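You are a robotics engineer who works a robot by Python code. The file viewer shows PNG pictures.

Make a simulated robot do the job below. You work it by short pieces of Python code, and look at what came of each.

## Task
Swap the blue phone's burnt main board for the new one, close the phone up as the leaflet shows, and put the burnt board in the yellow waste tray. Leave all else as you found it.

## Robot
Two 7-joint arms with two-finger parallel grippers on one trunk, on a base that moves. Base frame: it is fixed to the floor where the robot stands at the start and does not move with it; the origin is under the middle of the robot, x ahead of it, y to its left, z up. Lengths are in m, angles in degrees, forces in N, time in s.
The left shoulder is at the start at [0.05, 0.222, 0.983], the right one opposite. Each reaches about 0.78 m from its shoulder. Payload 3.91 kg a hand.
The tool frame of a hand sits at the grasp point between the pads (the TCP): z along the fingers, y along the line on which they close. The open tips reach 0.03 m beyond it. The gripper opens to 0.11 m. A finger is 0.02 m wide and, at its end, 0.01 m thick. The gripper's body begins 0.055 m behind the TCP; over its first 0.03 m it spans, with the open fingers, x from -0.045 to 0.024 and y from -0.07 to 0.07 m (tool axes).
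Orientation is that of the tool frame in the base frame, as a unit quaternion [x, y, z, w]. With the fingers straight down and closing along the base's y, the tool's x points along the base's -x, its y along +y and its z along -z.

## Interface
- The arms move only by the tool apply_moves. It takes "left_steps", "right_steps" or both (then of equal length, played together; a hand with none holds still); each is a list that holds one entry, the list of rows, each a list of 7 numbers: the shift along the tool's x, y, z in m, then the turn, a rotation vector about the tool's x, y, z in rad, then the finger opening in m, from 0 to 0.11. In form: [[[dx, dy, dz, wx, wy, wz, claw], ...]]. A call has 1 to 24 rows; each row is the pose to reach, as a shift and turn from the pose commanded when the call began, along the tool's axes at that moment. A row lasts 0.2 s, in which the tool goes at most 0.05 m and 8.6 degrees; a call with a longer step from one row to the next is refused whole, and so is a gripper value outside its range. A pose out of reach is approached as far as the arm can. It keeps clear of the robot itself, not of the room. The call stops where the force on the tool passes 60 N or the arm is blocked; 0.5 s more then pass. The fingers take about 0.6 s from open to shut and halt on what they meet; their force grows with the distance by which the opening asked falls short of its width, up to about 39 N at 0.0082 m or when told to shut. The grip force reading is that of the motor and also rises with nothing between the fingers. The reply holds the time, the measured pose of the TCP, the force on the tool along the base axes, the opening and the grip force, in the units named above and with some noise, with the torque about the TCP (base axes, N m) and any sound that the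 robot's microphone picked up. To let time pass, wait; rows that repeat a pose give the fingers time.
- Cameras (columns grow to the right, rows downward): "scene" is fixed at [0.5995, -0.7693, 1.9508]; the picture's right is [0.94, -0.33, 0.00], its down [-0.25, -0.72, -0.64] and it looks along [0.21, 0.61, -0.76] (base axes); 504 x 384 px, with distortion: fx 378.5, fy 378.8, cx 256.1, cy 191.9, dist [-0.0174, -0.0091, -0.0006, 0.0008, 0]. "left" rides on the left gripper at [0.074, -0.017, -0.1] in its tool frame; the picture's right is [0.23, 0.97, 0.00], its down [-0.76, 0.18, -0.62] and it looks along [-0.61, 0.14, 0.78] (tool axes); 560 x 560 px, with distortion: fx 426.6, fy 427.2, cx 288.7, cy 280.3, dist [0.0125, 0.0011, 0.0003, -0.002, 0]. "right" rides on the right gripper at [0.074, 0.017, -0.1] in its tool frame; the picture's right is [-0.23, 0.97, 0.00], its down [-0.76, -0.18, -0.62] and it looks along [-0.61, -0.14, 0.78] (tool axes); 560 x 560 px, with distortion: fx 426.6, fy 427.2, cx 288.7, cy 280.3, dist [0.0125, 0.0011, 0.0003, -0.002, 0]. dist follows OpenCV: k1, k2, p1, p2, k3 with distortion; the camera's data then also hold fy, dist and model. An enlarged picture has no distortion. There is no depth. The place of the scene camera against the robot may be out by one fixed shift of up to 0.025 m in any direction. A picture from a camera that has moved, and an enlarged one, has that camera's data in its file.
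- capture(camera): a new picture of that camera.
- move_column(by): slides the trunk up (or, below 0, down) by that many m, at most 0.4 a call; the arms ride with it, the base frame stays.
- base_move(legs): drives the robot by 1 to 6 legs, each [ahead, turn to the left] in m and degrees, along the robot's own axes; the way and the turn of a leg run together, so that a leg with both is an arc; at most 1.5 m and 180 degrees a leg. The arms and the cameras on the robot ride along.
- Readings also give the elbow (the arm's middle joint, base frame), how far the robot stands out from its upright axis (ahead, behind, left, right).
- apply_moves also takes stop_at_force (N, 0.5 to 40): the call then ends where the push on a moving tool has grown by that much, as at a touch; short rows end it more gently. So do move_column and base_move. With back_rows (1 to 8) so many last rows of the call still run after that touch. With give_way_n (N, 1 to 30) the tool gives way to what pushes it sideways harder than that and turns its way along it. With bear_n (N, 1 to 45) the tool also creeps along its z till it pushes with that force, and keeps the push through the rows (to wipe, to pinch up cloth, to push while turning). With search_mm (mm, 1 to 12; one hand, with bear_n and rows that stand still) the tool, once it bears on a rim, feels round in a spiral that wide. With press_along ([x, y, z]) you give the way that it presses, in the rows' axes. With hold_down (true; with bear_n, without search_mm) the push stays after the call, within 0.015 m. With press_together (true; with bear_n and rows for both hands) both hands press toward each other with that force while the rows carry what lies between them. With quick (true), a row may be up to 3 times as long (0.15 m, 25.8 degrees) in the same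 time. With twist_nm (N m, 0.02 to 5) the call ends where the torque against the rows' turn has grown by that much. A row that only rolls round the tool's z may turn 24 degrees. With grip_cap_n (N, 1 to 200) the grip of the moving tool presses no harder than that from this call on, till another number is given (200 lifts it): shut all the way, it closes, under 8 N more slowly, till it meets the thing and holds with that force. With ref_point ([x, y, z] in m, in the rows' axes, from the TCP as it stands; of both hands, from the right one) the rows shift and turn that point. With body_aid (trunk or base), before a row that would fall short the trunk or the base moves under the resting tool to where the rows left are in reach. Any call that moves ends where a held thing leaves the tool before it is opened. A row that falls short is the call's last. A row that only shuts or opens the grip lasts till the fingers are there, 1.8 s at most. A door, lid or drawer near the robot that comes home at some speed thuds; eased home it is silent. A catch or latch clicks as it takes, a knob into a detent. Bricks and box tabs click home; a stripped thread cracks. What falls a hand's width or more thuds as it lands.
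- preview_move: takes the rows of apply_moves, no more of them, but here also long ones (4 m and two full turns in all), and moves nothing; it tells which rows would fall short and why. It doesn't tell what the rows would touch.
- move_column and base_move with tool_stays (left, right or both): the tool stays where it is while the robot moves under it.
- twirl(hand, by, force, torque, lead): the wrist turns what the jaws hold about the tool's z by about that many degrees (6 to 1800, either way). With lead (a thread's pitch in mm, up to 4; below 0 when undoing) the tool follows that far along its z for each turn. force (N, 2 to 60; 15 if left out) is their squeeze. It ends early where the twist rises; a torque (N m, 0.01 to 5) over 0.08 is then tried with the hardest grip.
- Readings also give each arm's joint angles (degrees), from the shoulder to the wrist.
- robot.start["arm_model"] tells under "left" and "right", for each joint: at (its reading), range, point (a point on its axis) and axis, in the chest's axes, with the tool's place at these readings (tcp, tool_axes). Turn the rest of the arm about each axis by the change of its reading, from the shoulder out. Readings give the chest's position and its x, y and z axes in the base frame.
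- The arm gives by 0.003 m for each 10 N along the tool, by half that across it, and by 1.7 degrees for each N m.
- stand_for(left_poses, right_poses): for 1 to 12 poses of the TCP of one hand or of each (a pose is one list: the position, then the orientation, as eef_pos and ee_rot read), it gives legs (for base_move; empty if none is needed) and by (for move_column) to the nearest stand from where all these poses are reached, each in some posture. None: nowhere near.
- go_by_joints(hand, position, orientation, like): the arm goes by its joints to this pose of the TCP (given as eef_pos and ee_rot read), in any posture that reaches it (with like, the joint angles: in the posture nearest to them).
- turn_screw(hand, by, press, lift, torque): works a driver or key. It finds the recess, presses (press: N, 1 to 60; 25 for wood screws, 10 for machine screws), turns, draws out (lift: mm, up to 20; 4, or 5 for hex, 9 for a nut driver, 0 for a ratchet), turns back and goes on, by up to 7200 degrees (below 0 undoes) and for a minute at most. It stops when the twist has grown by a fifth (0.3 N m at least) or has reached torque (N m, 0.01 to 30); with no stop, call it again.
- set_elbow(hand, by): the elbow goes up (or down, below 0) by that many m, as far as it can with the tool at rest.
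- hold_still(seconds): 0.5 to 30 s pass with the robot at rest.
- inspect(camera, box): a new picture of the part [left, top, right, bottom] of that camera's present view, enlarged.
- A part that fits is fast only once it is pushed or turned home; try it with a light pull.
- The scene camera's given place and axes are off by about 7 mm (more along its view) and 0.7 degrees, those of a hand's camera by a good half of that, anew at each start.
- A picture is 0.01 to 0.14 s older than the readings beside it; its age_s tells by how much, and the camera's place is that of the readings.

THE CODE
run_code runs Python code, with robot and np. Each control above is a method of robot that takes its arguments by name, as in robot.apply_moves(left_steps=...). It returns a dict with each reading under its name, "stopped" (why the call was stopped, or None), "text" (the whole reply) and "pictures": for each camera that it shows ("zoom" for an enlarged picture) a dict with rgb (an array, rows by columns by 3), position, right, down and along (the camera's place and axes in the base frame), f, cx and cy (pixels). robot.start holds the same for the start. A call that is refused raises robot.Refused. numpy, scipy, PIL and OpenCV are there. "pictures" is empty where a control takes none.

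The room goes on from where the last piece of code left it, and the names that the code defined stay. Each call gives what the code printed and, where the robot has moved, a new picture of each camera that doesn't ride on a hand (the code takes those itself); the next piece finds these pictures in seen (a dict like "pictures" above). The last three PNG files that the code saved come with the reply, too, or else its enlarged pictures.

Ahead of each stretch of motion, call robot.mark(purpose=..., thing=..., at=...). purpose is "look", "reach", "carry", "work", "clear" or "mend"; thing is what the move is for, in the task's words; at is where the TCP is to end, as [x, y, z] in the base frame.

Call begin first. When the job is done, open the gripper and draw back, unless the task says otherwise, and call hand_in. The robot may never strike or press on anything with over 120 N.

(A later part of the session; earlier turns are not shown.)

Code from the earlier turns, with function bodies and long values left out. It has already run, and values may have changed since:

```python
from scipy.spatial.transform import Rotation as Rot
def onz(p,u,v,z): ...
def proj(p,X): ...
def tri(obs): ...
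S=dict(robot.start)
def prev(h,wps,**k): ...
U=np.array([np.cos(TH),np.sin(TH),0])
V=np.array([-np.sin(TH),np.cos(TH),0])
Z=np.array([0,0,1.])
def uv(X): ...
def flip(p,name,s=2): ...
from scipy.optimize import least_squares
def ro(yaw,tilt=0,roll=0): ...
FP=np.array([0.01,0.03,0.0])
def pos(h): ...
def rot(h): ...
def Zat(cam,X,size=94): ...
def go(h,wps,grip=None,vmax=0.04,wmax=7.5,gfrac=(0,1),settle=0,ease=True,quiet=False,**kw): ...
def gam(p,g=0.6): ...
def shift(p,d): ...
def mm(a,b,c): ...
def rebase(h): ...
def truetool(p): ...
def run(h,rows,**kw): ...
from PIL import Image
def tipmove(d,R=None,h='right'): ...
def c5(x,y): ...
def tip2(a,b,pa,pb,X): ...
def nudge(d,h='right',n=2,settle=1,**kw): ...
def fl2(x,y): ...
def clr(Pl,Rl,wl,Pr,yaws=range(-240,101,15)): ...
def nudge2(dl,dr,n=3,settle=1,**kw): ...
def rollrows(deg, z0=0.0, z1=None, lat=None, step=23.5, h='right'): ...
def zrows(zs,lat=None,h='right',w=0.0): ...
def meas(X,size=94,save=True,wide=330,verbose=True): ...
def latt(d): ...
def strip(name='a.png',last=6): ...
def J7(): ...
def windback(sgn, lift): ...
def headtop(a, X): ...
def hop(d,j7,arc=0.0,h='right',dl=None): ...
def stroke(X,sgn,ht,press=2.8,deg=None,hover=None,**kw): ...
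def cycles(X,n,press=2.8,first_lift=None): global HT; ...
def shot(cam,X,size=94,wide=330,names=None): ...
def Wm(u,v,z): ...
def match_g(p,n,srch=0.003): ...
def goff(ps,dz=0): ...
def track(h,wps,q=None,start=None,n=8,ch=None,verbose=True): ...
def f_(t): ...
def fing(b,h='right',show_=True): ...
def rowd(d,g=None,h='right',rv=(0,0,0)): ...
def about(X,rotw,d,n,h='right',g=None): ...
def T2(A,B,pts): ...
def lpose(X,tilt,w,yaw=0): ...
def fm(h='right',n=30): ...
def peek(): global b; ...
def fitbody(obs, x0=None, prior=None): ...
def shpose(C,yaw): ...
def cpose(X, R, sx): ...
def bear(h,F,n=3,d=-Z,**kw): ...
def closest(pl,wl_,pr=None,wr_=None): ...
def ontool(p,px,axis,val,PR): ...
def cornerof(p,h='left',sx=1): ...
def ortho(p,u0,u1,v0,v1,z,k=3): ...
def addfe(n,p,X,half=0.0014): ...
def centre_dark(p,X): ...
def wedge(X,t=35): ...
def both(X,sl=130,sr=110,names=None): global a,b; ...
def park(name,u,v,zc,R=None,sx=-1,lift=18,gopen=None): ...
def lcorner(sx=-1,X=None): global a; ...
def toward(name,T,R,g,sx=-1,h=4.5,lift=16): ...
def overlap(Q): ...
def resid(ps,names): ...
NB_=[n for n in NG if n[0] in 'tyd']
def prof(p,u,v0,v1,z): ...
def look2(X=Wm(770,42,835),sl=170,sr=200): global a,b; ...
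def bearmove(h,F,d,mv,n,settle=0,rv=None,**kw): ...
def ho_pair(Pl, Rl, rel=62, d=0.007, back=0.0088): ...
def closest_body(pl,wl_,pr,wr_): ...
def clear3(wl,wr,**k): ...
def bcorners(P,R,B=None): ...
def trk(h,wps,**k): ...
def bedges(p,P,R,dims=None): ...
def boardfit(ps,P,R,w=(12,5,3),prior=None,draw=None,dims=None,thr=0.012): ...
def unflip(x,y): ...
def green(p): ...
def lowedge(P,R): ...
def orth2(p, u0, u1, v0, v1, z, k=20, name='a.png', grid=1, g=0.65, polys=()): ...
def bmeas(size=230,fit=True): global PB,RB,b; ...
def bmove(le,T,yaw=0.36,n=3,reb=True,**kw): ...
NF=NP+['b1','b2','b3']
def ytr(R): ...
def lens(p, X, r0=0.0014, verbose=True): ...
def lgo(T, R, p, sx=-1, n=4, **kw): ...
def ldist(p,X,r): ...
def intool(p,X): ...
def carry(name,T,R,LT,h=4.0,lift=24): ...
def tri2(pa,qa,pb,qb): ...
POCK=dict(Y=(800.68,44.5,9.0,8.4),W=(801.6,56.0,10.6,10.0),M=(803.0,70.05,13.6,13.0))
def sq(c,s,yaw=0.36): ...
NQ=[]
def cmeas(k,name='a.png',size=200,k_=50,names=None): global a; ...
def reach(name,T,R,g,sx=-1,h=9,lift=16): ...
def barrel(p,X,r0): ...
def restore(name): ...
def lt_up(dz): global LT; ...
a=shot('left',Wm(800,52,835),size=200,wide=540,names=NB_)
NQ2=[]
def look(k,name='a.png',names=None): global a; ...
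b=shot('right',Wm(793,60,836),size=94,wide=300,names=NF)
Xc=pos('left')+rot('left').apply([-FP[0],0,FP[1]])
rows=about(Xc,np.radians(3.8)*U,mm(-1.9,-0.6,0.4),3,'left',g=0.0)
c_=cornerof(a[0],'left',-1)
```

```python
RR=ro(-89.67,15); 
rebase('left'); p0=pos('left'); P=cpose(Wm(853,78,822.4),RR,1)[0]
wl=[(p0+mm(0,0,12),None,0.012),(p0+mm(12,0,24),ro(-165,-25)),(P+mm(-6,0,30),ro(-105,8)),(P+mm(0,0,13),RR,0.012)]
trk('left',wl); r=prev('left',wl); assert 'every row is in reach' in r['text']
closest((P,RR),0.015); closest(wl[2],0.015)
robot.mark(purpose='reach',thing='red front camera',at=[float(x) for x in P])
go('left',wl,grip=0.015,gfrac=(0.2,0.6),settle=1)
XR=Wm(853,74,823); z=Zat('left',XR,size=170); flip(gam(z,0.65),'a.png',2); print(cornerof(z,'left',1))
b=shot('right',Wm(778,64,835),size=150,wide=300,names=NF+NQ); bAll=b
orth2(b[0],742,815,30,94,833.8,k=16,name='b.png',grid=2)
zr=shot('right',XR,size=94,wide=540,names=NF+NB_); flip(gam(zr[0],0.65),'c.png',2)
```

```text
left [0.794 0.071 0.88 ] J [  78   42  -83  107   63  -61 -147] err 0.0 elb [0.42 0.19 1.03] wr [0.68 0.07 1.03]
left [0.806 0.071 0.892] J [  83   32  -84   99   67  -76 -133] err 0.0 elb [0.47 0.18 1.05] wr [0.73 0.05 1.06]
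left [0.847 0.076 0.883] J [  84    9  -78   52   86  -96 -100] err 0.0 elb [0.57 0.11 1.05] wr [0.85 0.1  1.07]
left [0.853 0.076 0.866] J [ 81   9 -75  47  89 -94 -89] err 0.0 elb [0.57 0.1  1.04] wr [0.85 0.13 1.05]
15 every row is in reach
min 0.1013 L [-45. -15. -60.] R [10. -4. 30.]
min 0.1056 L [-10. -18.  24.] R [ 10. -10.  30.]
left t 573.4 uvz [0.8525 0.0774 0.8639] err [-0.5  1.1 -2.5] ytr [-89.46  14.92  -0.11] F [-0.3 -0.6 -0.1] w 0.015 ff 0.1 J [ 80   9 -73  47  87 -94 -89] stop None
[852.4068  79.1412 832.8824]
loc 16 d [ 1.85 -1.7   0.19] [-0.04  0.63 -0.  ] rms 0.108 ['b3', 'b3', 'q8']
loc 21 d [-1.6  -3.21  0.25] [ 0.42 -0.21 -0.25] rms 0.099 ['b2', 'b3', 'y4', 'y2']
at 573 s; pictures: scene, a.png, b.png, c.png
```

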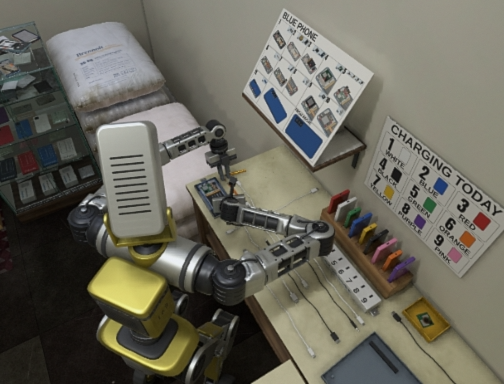

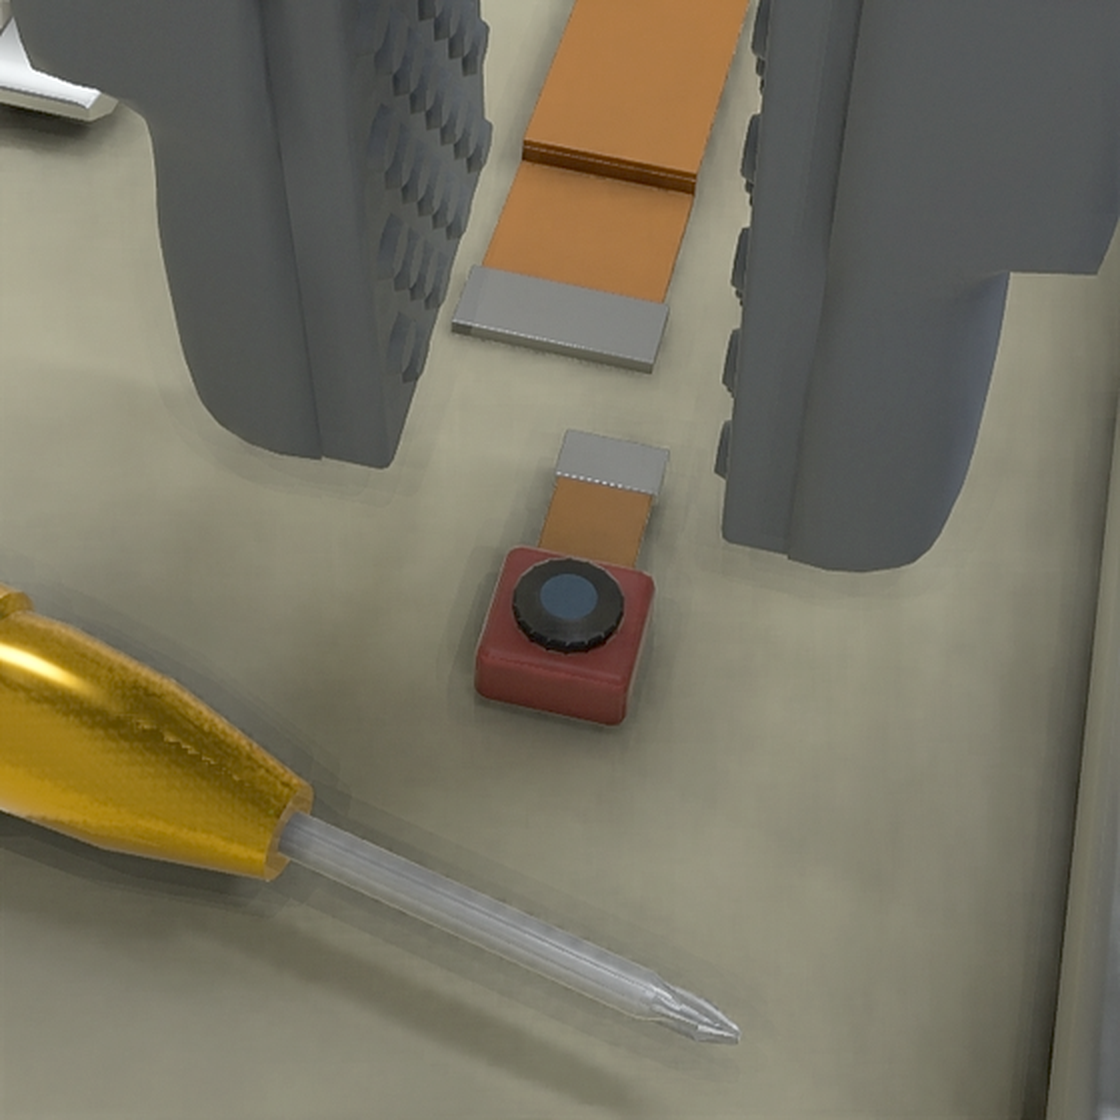

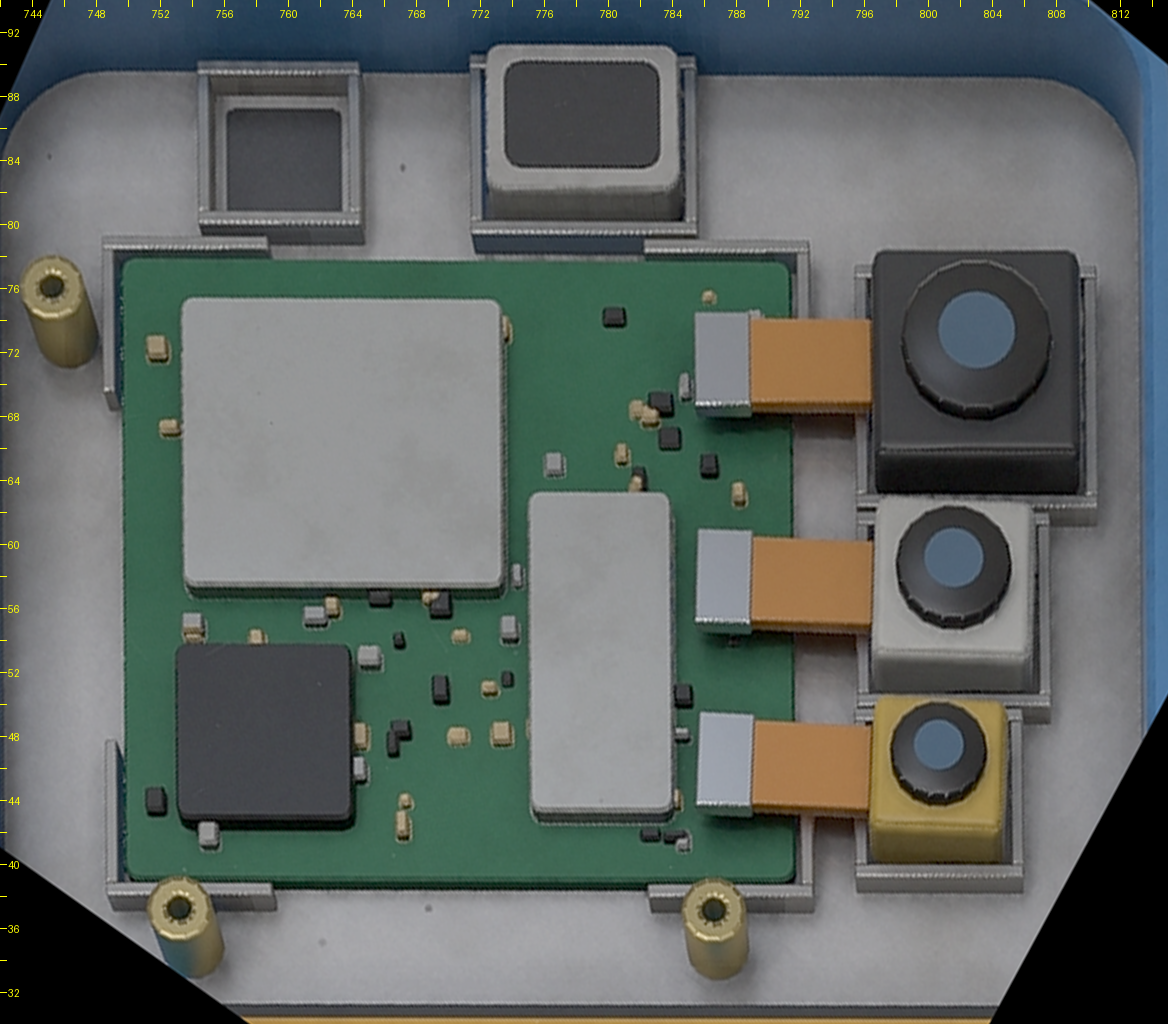

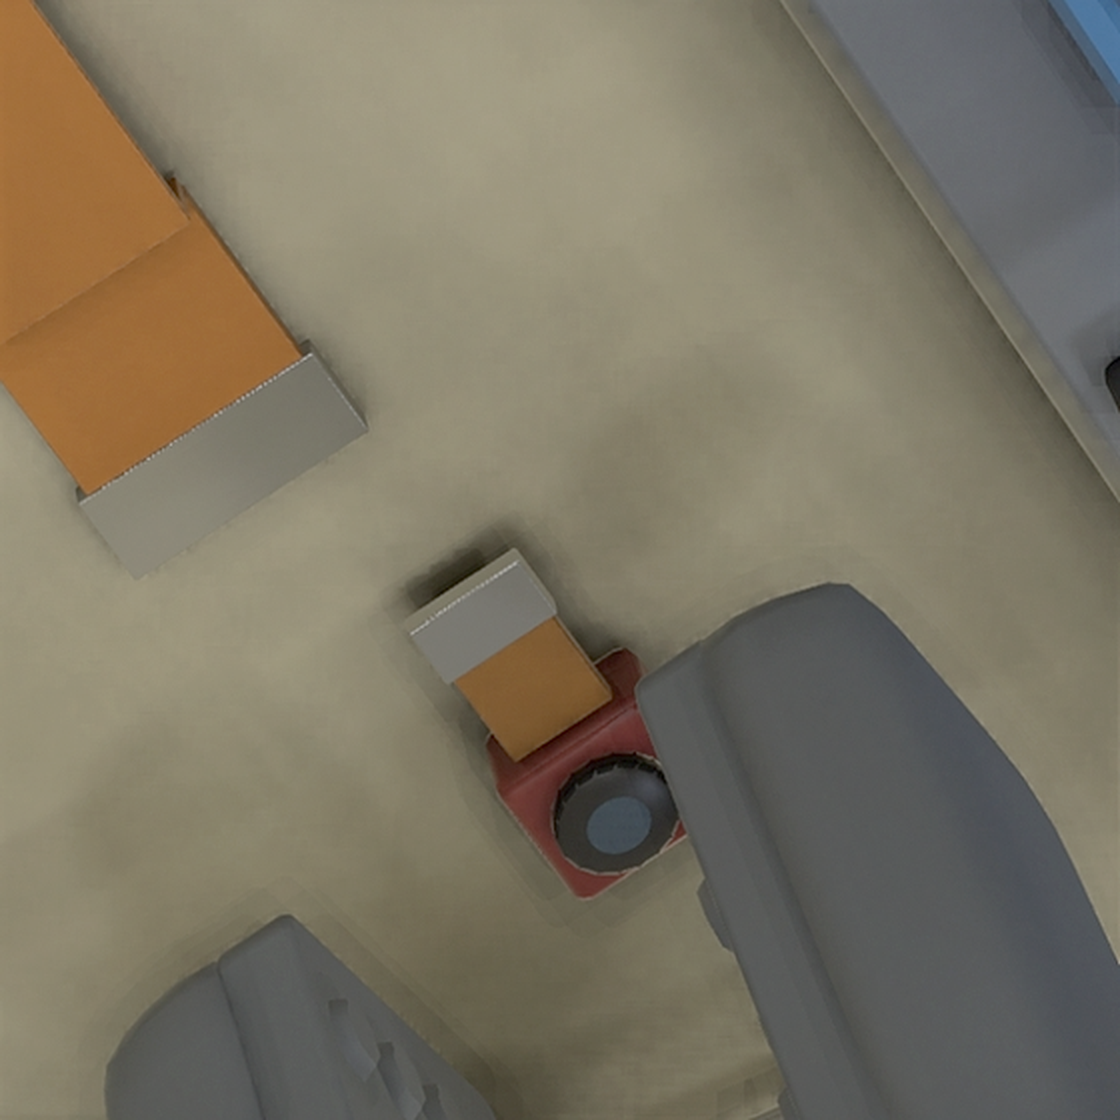

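```python
POCK['R']=(759.45,85.1,8.6,8.0)
def joint(pl,pr,pairs,fingers):
    # shift of the left picture (and hand) so that it agrees with the right one
    P,R=truetool(pl); w=S['left_grip_width']
    def f(x):
        q=shift(pl,np.r_[x[:3]*1e-3,0,0,0]); r=[]
        for ql,qr in pairs:
            X=tri([(q,*unflip(*ql)),(pr,*unflip(*qr))])[0]; r+=list(proj(q,X)-unflip(*ql))+list(proj(pr,X)-unflip(*qr))
        for (sx,sy),qr in fingers:
            r+=list(proj(pr,P+x[:3]*1e-3+R.apply([sx*FP[0],sy*(w/2+FP[2]),FP[1]]))-unflip(*qr))
        return np.r_[r,x[:3]/2.0]
    s=least_squares(f,np.zeros(3)); print('shift',uv(s.x).round(2),'res',np.abs(s.fun[:-3]).max().round(2)); return shift(pl,np.r_[s.x*1e-3,0,0,0])
P,R=truetool(z)
for sy in(1,-1): print(sy,(1120-(proj(zr[0],P+R.apply([-FP[0],sy*(0.0075+FP[2]),FP[1]]))+0.5)*2).round())
zj=joint(z,zr[0],[((567,597),(619,826)),((567,431),(411,634)),((669,450),(518,559)),((452,322),(136,578)),((653,362),(366,429))],[((-1,1),(288,915)),((-1,-1),(637,688))])
XRl=tri2(zj,(567,597),zr[0],(619,826)); p1=tri2(zj,(567,431),zr[0],(411,634)); p2=tri2(zj,(669,450),zr[0],(518,559)); f1=tri2(zj,(452,322),zr[0],(136,578)); f2=tri2(zj,(653,362),zr[0],(366,429))
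dv=uv(XRl-(p1+p2)/2); print('yaw',np.degrees(np.arctan2(-dv[0],dv[1])),'corner',cornerof(zj,'left',1))
```

```text
1 [321. 928.]
-1 [668. 700.]
shift [ 0.91 -1.02 -0.37] res 1.18
tri [852.44  77.08 824.78] res px [0.5 0.2] [-0.5  0.4]
tri [855.33  64.2  822.85] res px [0.2 0.1] [-0.2  0.2]
tri [849.66  63.96 822.84] res px [0.2 0.1] [-0.2  0.1]
tri [864.07  55.75 820.71] res px [0.2 0.1] [-0.3  0.2]
tri [852.16  55.64 820.82] res px [0.3 0.2] [-0.4  0.3]
yaw 0.23491137674711177 corner [853.319   78.1198 832.5095]
at 573 s; pictures: none, as the robot has not moved
```

```python
robot.mark(purpose='reach',thing='red front camera',at=[float(x) for x in cpose(Wm(852.44,78.8,822.6),RR,1)[0]])
zR0=zj; ZRr=zr
lgo((852.44,78.8,822.6),ro(-89.75,15),zj,sx=1,n=3)
z=Zat('left',XR,size=170); flip(gam(z,0.65),'a.png',2); print(cornerof(z,'left',1))
zr=Zat('right',XR,size=94); zr=dict(ZRr[0],rgb=zr['rgb'],cx=zr['cx'],cy=zr['cy']); flip(gam(zr,0.65),'c.png',2)
```

```text
d [-0.95  0.73 -9.91]
left t 574.4 uvz [0.8521 0.0776 0.8526] err [ 0.6 -0.6 -1.4] ytr [-89.62  14.9   -0.06] F [ 0.1 -0.4  0.5] w 0.015 ff 0.1 J [ 80   9 -76  47  89 -92 -89] stop None
[852.059   79.3172 821.5827]
at 574 s; pictures: scene, a.png, c.png
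```

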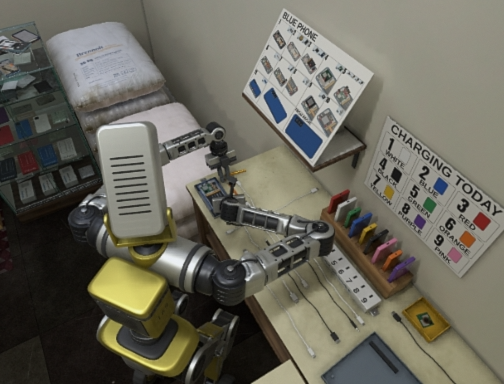

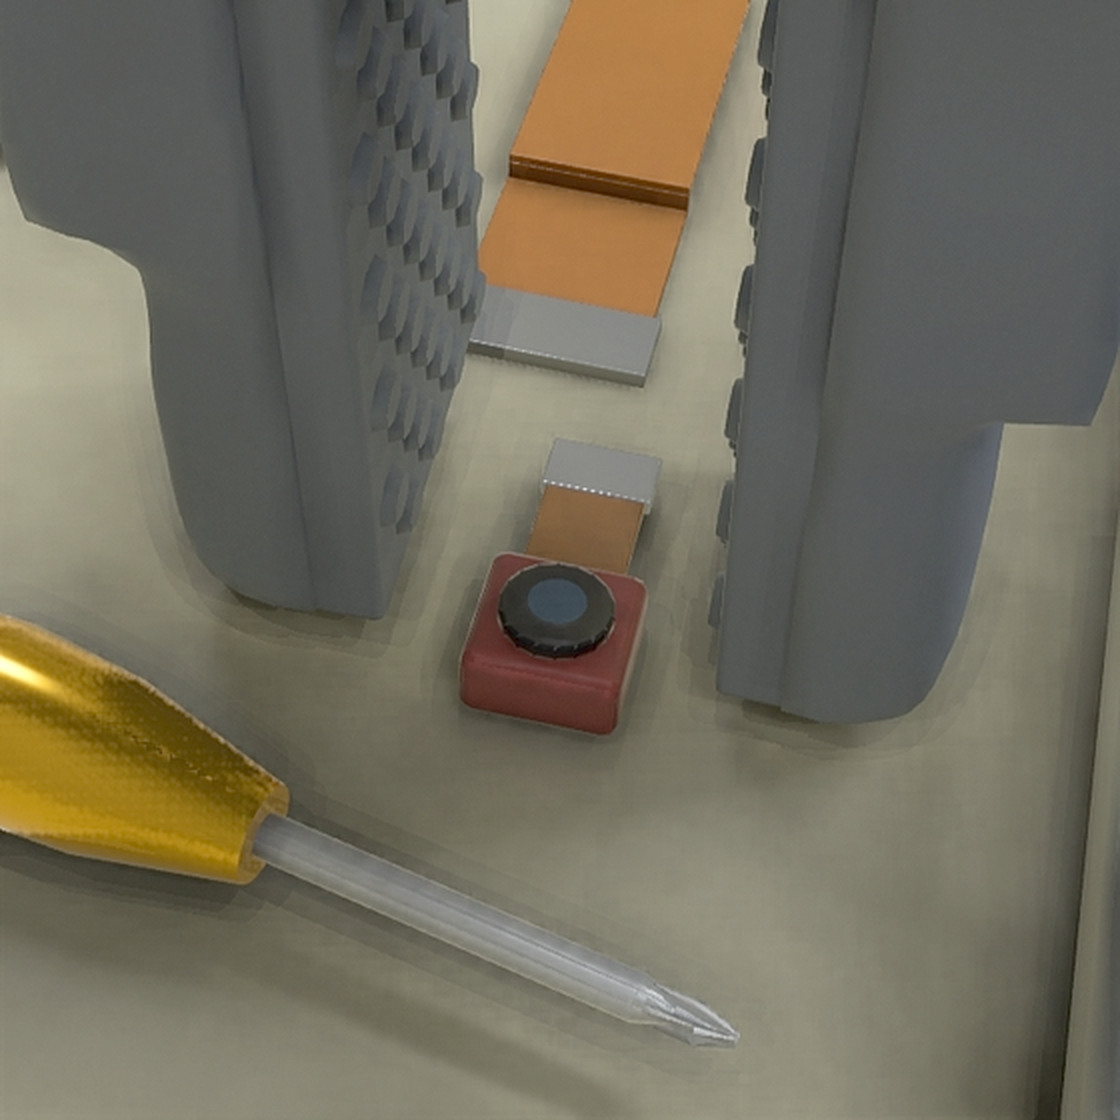

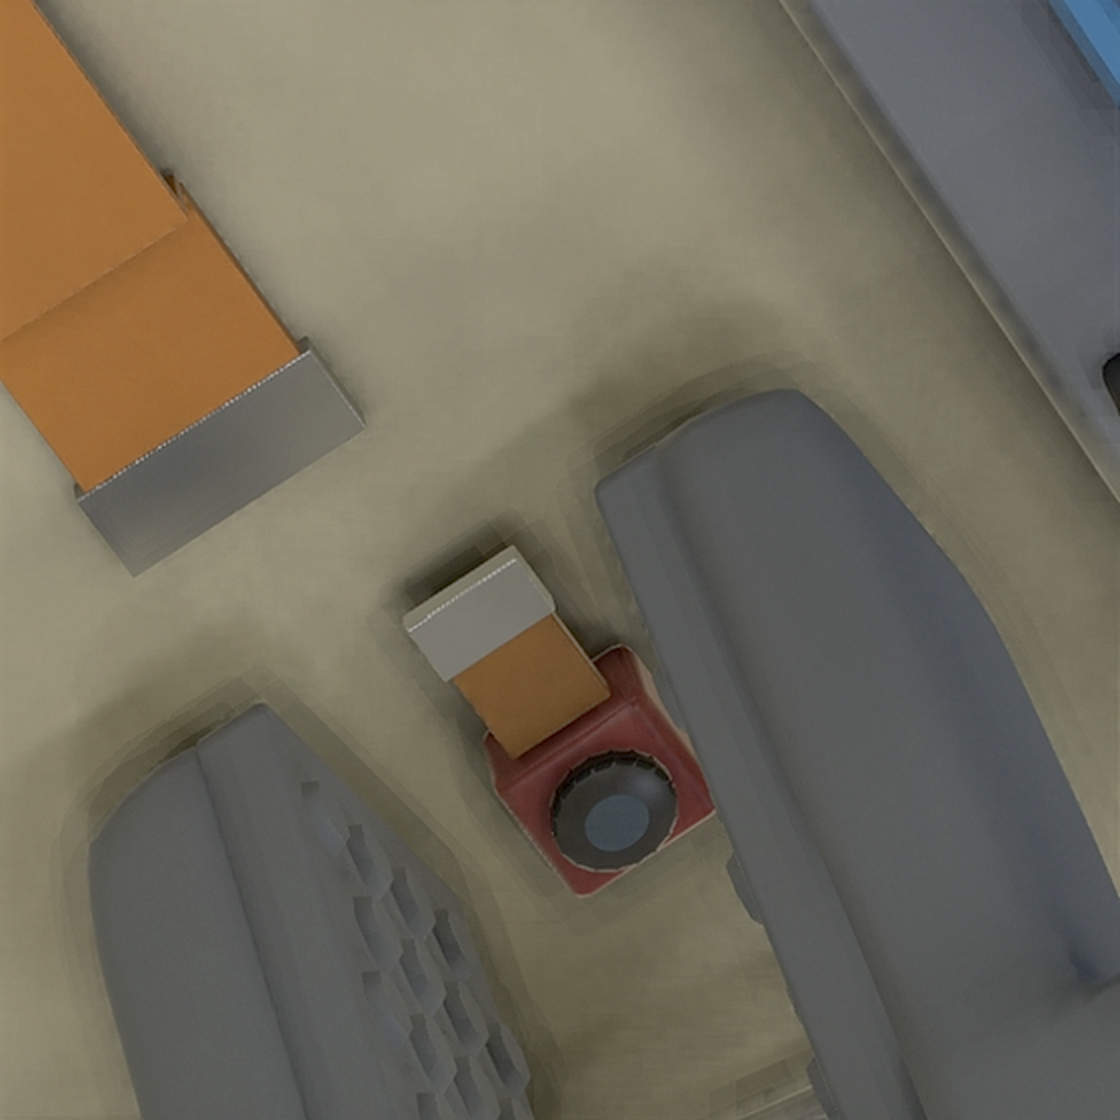

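```python
zj=joint(z,zr,[((557,602),(617,823)),((554,440),(408,631)),((661,460),(516,556)),((645,375),(364,426))],[((-1,1),(262,702)),((-1,-1),(596,488))])
XRl=tri2(zj,(557,602),zr,(617,823)); print(cornerof(zj,'left',1))
```

```text
shift [ 0.47 -1.11  0.18] res 1.24
tri [852.49  77.17 824.48] res px [0.7 0.3] [-0.7  0.6]
[852.5258  78.212  821.7603]
at 574 s; pictures: none, as the robot has not moved
```

```python
rows=[rowd(mm(0,0.2,0.4),g,'left') for g in (0.0125,0.010,0.008,0.0063,0.0051,0.0051,0.0051)]
run('left',rows)
z=Zat('left',XR,size=130); flip(gam(z,0.65),'a.png',2); print(cornerof(z,'left',1))
zr=Zat('right',XR,size=94); zr=dict(ZRr[0],rgb=zr['rgb'],cx=zr['cx'],cy=zr['cy']); flip(gam(zr,0.65),'c.png',2)
```

```text
left t 576.4 uvz [0.853  0.0774 0.8532] err [ 1.5 -0.9 -1.2] ytr [-89.96  14.94  -0.04] F [-0.5  0.5 -0.1] w 0.0075 ff 11.4 J [ 80   9 -76  46  89 -92 -90] stop None
  > left_mean force: [-0.09, 0.02, 0.2]
  > right_mean force: [0.02, 0.32, -0.21]
  M [-0.02, -0.02, 0.0]
[852.9668  79.1382 822.1817]
at 576 s; pictures: scene, a.png, c.png
```

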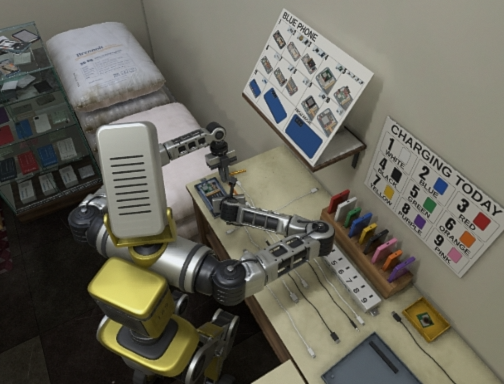

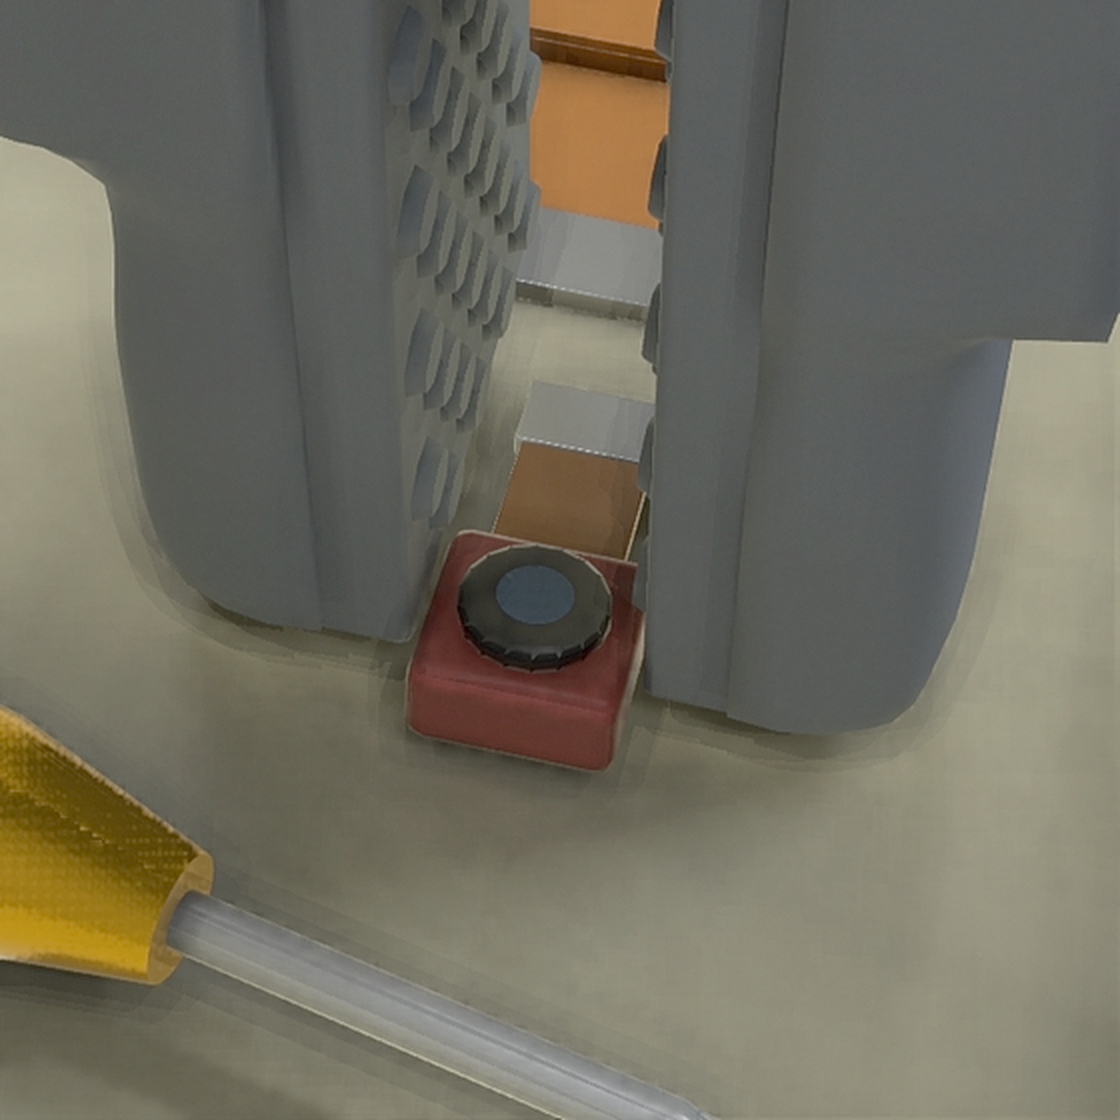

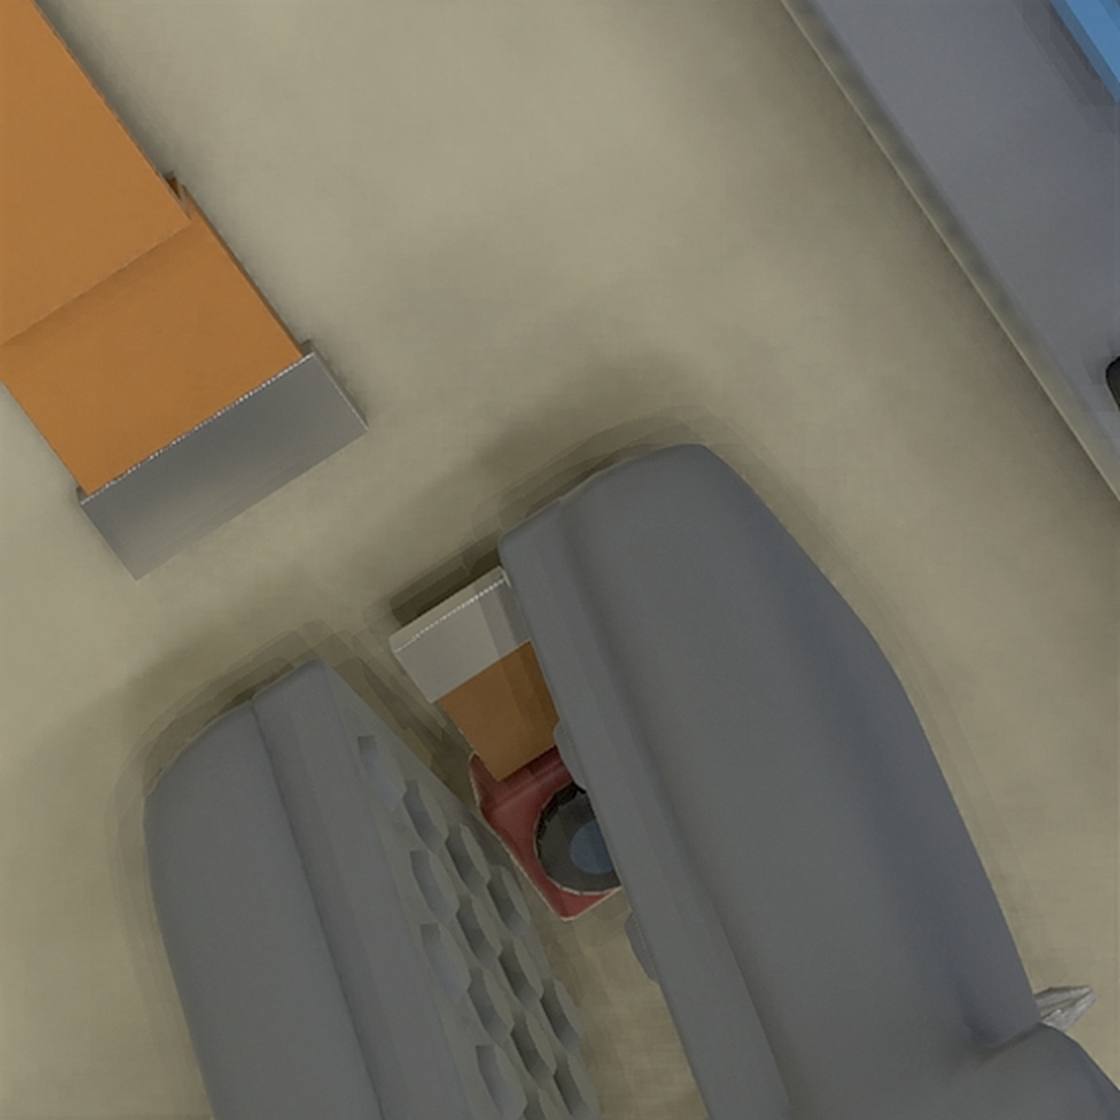

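```python
zj=joint(z,zr,[((535,595),(602,846)),((534,381),(394,653)),((515,438),(432,702))],[((-1,1),(317,659)),((-1,-1),(500,540))])
XRl=tri2(zj,(535,595),zr,(602,846)); p1=tri2(zj,(534,381),zr,(394,653)); print(cornerof(zj,'left',1))
LT=intool(zj,XRl); RG=Rot.from_rotvec(np.radians(0.3)*Z)*truetool(zj)[1]; print(LT*1000,ytr(RG))
Q=Rot.from_rotvec(np.radians(-4)*V+np.radians(-4)*U); RW=Q*RG
Xtop=Wm(759.45+0.5,85.1-0.5,832.3)+Q.apply(mm(0,0,5.05))
carry('red front camera',uv(Xtop)*1000,RW,LT,h=6.5)
a=shot('left',Wm(762,78,835),size=150,wide=540,names=NB_+NF); flip(gam(a[0],0.65),'a.png',2)
b=shot('right',Wm(762,78,836),size=94,wide=300,names=NF+NQ); flip(gam(b[0],0.65),'b.png',2)
orth2(a[0],740,790,60,95,833.8,k=22,name='c.png',grid=1,polys=[(sq(POCK['R'],8.6),'red'),(sq(POCK['R'],10.1),'red')])
```

```text
shift [ 0.62 -0.9  -0.89] res 0.77
tri [853.61  77.66 824.6 ] res px [0.8 0.3] [-0.6  0.5]
tri [856.46  64.68 822.71] res px [0.2 0.1] [-0.2  0.2]
[853.5904  78.2368 821.2885]
[ 8.2394  0.0137 26.4823] [-89.7  14.9  -0. ]
6 every row is in reach
left t 578.0 uvz [0.7569 0.0863 0.8705] err [-0.7  0.6 -1. ] ytr [-89.35  19.04   3.72] F [-0.7  1.1 -0.7] w 0.0075 ff 11.4 J [ 74  33 -69  82  93 -92 -79] stop None
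loc 2 d [ 0.61 -1.15  0.15] [-0.13  0.03  0.13] rms 0.148 ['p2', 'b3']
loc 10 d [ 1.56 -1.43  0.18] [-0.05  0.58 -0.03] rms 0.098 ['b3', 'q8']
at 578 s; pictures: scene, a.png, b.png, c.png
```

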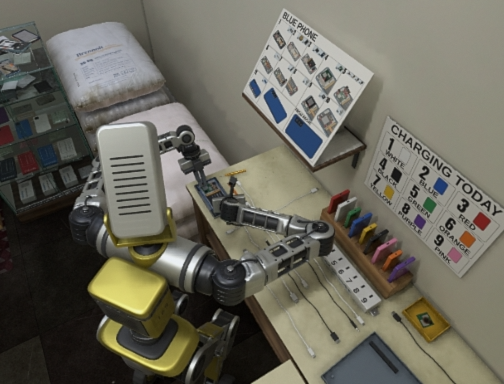

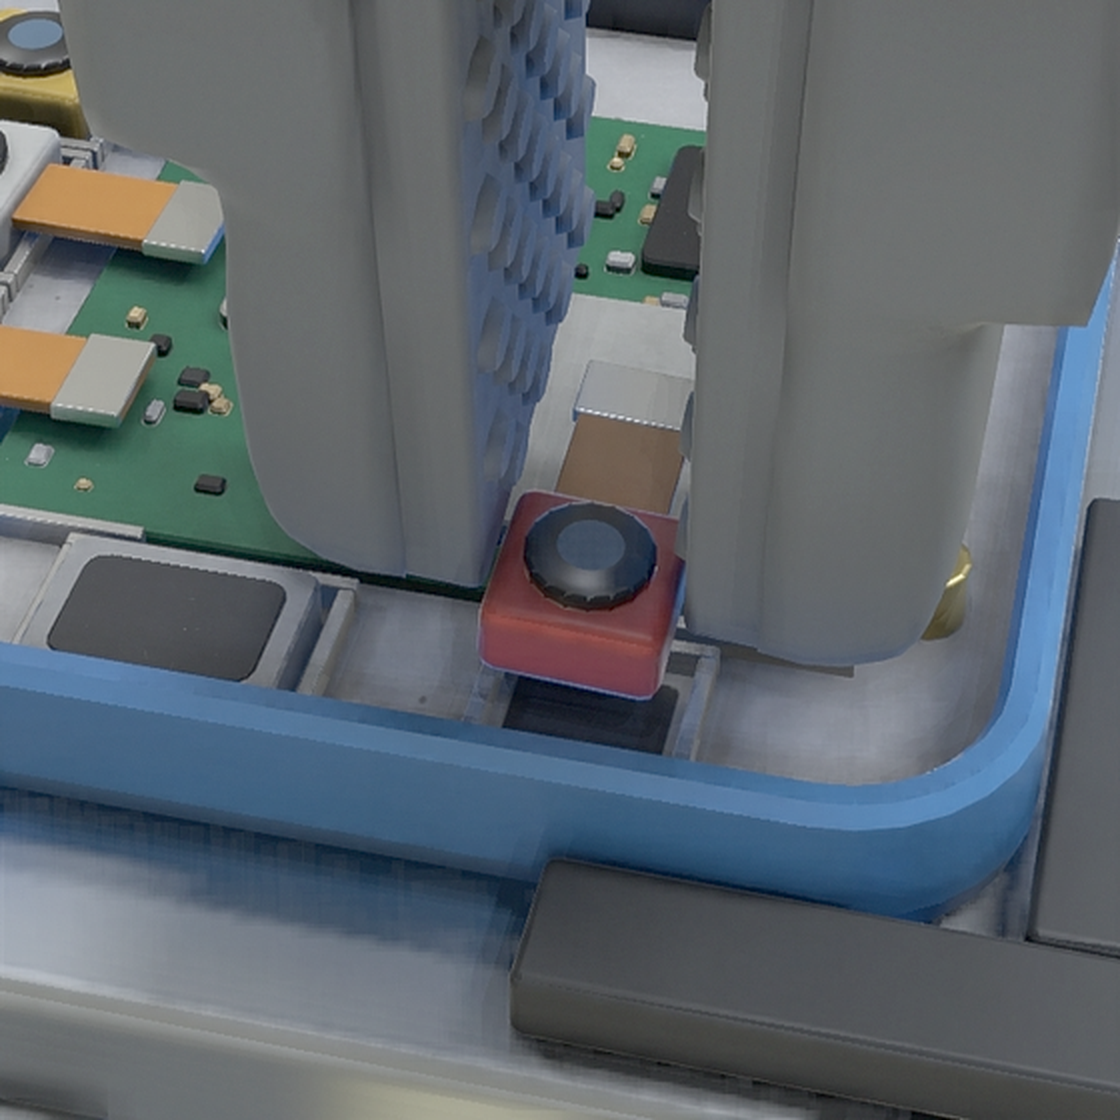

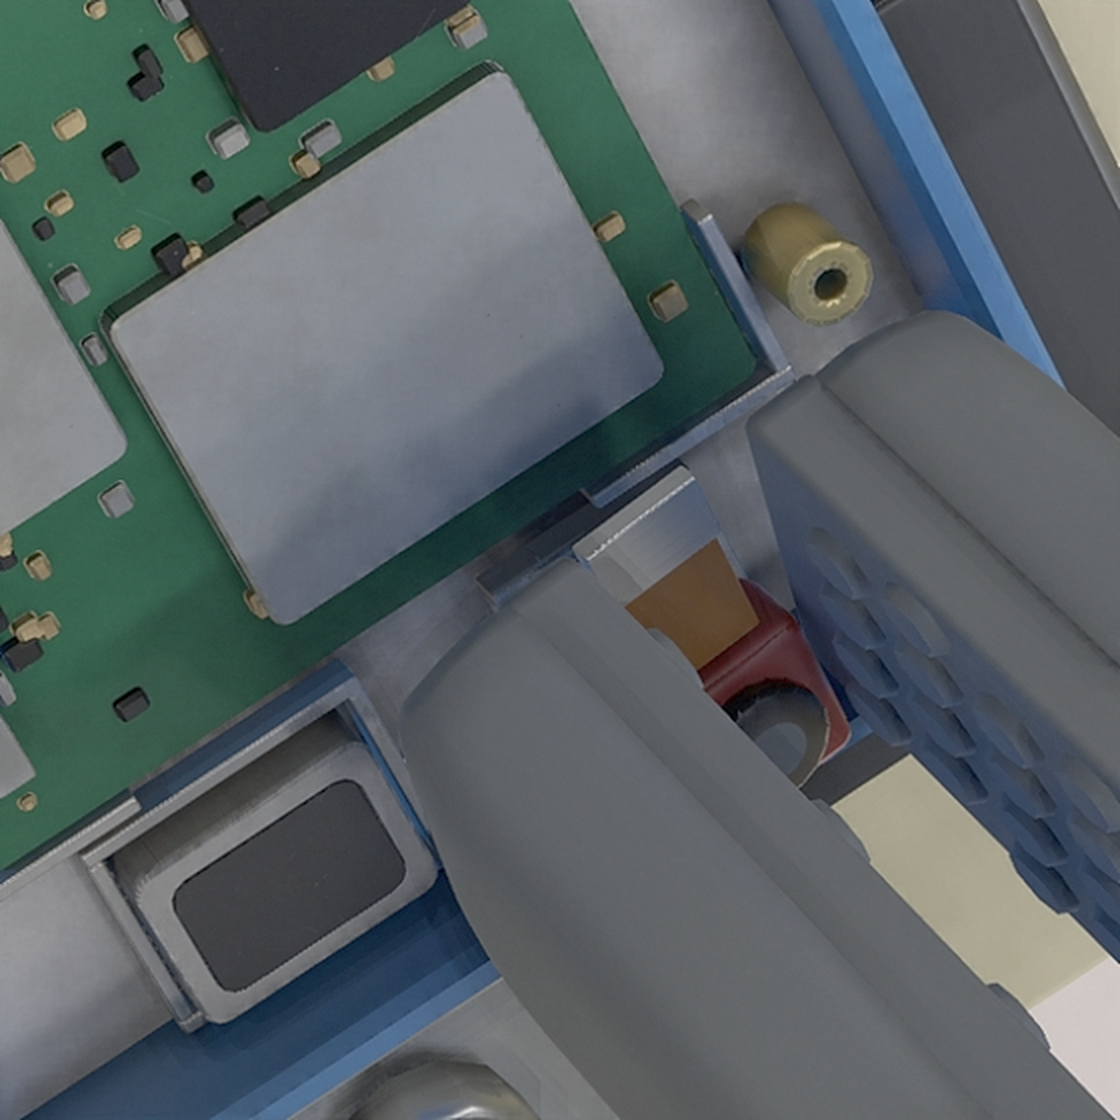

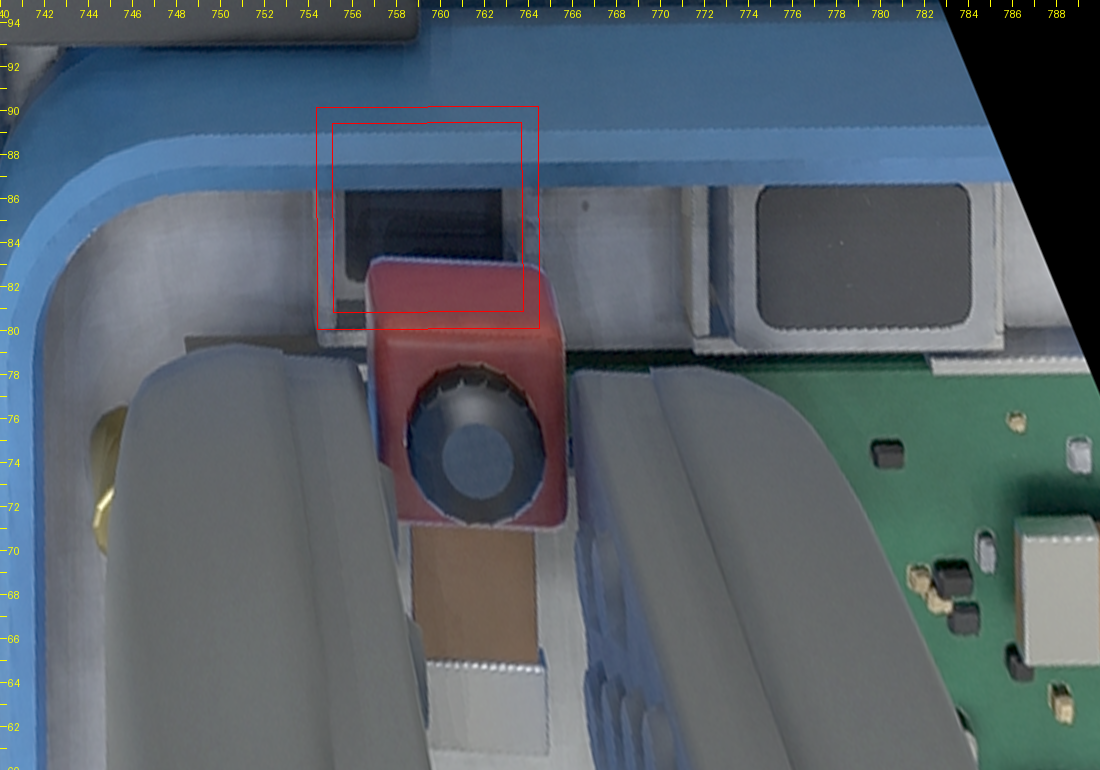

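```python
prs=[((210,483),(131,705)),((84,483),(27,802)),((591,361),(587,560)),((194,375),(-5,668)),((621,259),(230,139)),((582,270),(204,183))]
prs=[prs[i] for i in (0,1,2,4,5)]
aj=joint(a[0],b[0],prs,[((-1,-1),(746,428))]); dsh=aj['position']-a[0]['position']
for ql,qr in prs: tri2(aj,ql,b[0],qr)
aR=[aj,shift(a[1],np.r_[dsh,0,0,0])]
orth2(aj,740,790,60,95,833.8,k=22,name='c.png',grid=1,polys=[(sq(POCK['R'],8.6),'red'),(sq(POCK['R'],10.1),'red')])
orth2(bAll[0],740,790,60,95,833.8,k=22,name='b.png',grid=1,polys=[(sq(POCK['R'],8.6),'red'),(sq(POCK['R'],10.1),'red')])
P,R=truetool(aj); print(uv(P+R.apply(LT))*1000, 1120-(proj(aj,P+R.apply(LT))+0.5)*2)
```

```text
shift [-0.6   3.16 -1.9 ] res 1.45
tri [780.11  76.67 831.25] res px [-0.2 -0. ] [ 0.1 -0.2]
tri [786.07  78.01 831.12] res px [0.1 0. ] [-0.   0.1]
tri [761.91  74.24 840.42] res px [-0.2 -0. ] [ 0.2 -0.2]
tri [764.7   54.79 831.6 ] res px [-0.9  0. ] [ 0.8 -0.8]
tri [766.52  56.05 831.46] res px [-0.8 -0. ] [ 0.7 -0.7]
[758.9087  87.3895 841.2765] [589.137  545.0724]
at 578 s; pictures: c.png, b.png
```

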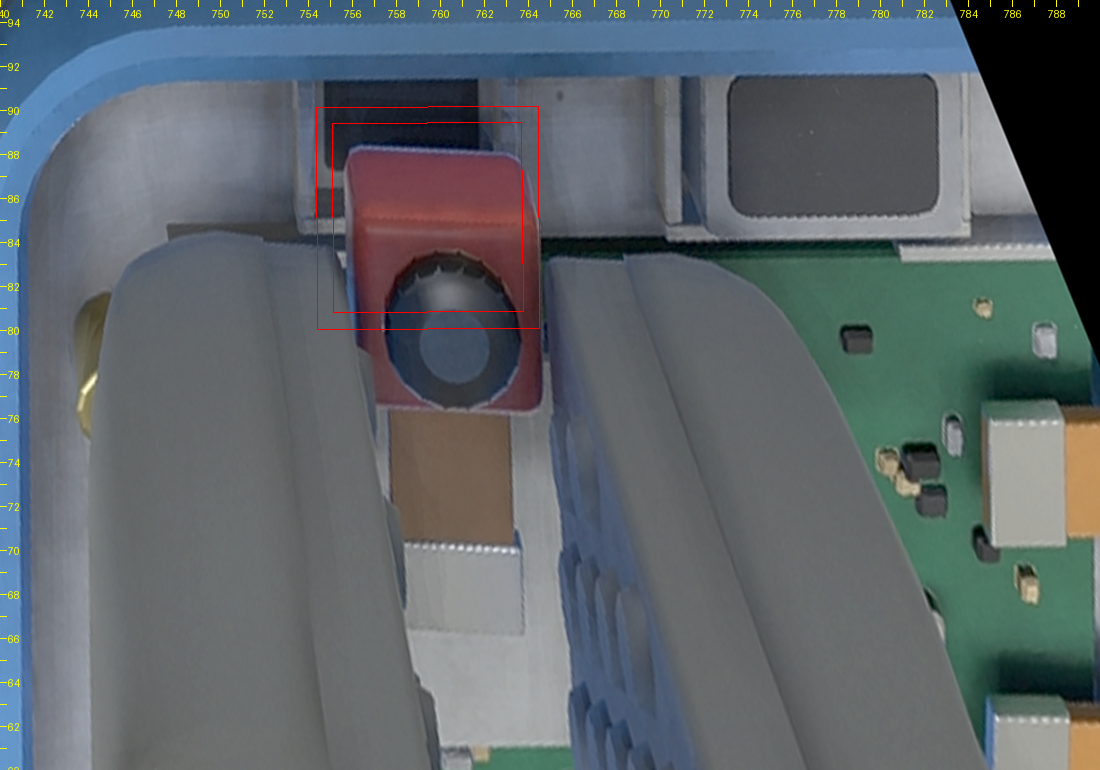

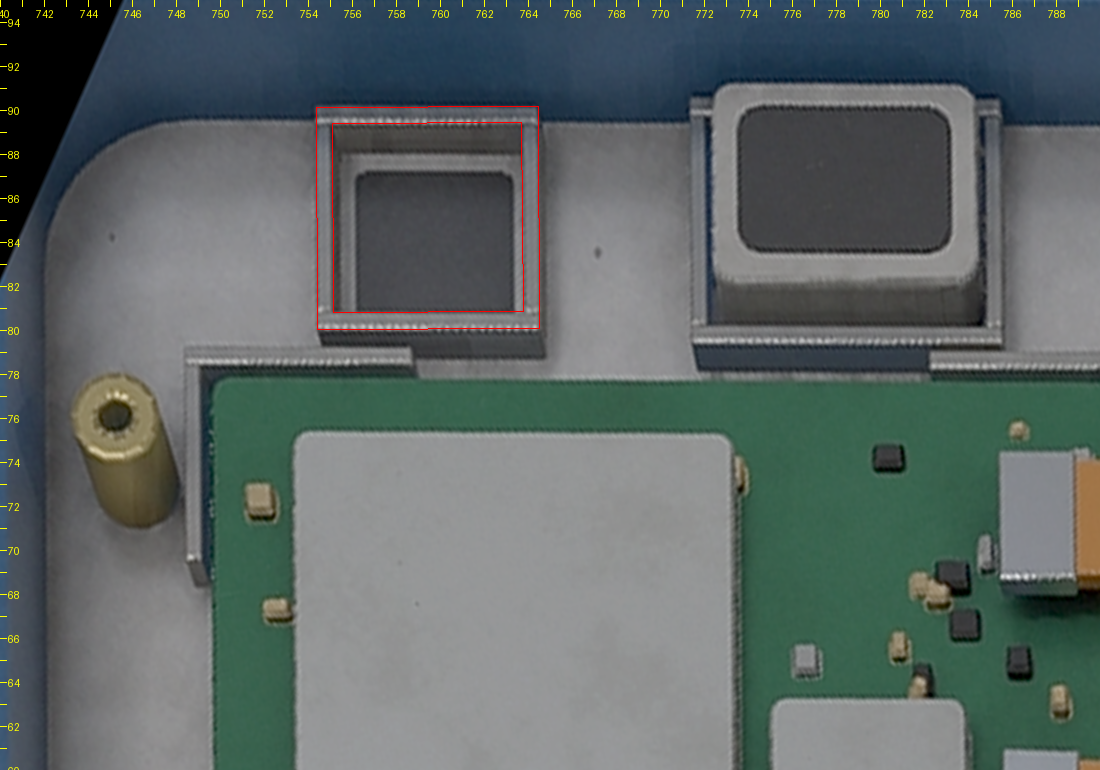

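```python
def frompl(p,u,v,z0,z1): return onz(p,*proj(p,Wm(u,v,z0)),z1/1000)
pts=[(Wm(754.4,80.05,833.8),(720,648)),(Wm(771.45,79.4,833.8),(358,580)),(Wm(782.3,79.0,833.8),(143,533)),(frompl(bAll[0],780.35,74.35,833.8,833.75),(210,480)),(frompl(bAll[0],786.3,75.5,833.8,833.6),(84,483)),(frompl(bAll[0],765.1,53.0,833.8,833.8),(621,258)),(frompl(bAll[0],767.15,83.55,833.8,832.3),(423,699))]
P,R=truetool(a[0]); w=S['left_grip_width']
def f(x):
    q=shift(a[0],np.r_[x[:3]*1e-3,np.radians(x[3:])]); r=[proj(q,X)-unflip(*ql) for X,ql in pts]; Pq,Rq=truetool(q)
    r.append(proj(b[0],Pq+Rq.apply([-FP[0],-(w/2+FP[2]),FP[1]]))-unflip(746,428))
    return np.r_[np.concatenate(r),x[:3]/3,x[3:]/0.25]
s=least_squares(f,np.zeros(6)); print(uv(s.x[:3]).round(2),s.x[3:].round(2),s.fun[:-6].round(1))
dsh=np.r_[s.x[:3]*1e-3,np.radians(s.x[3:])]; aR=[shift(p,dsh) for p in a]
for ql,qr in prs: tri2(aR[0],ql,b[0],qr)
P,R=truetool(aR[0]); print(uv(P+R.apply(LT))*1000)
orth2(aR[0],740,790,60,95,833.8,k=22,name='c.png',grid=1,polys=[(sq(POCK['R'],8.6),'red'),(sq(POCK['R'],10.1),'red')])
```

```text
[0.57 1.02 0.21] [-0.03  0.1  -0.28] [-0.2 -0.4 -1.7  1.6  0.4 -0.  -1.7  1.2 -1.7  2.6  0.6 -2.2 -1.  -2.7 -3.   3.6]
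tri [780.44  74.48 833.46] res px [-0.6 -0.1] [ 0.4 -0.5]
tri [786.36  75.82 833.35] res px [-0.7 -0.1] [ 0.5 -0.6]
tri [762.4   72.04 842.54] res px [0.3 0. ] [-0.2  0.2]
tri [765.1   52.78 833.87] res px [ 0.1 -0. ] [-0.1  0.1]
tri [766.91  54.03 833.73] res px [0.1 0. ] [-0.1  0.1]
[759.4291  85.1316 843.358 ]
at 578 s; pictures: c.png
```

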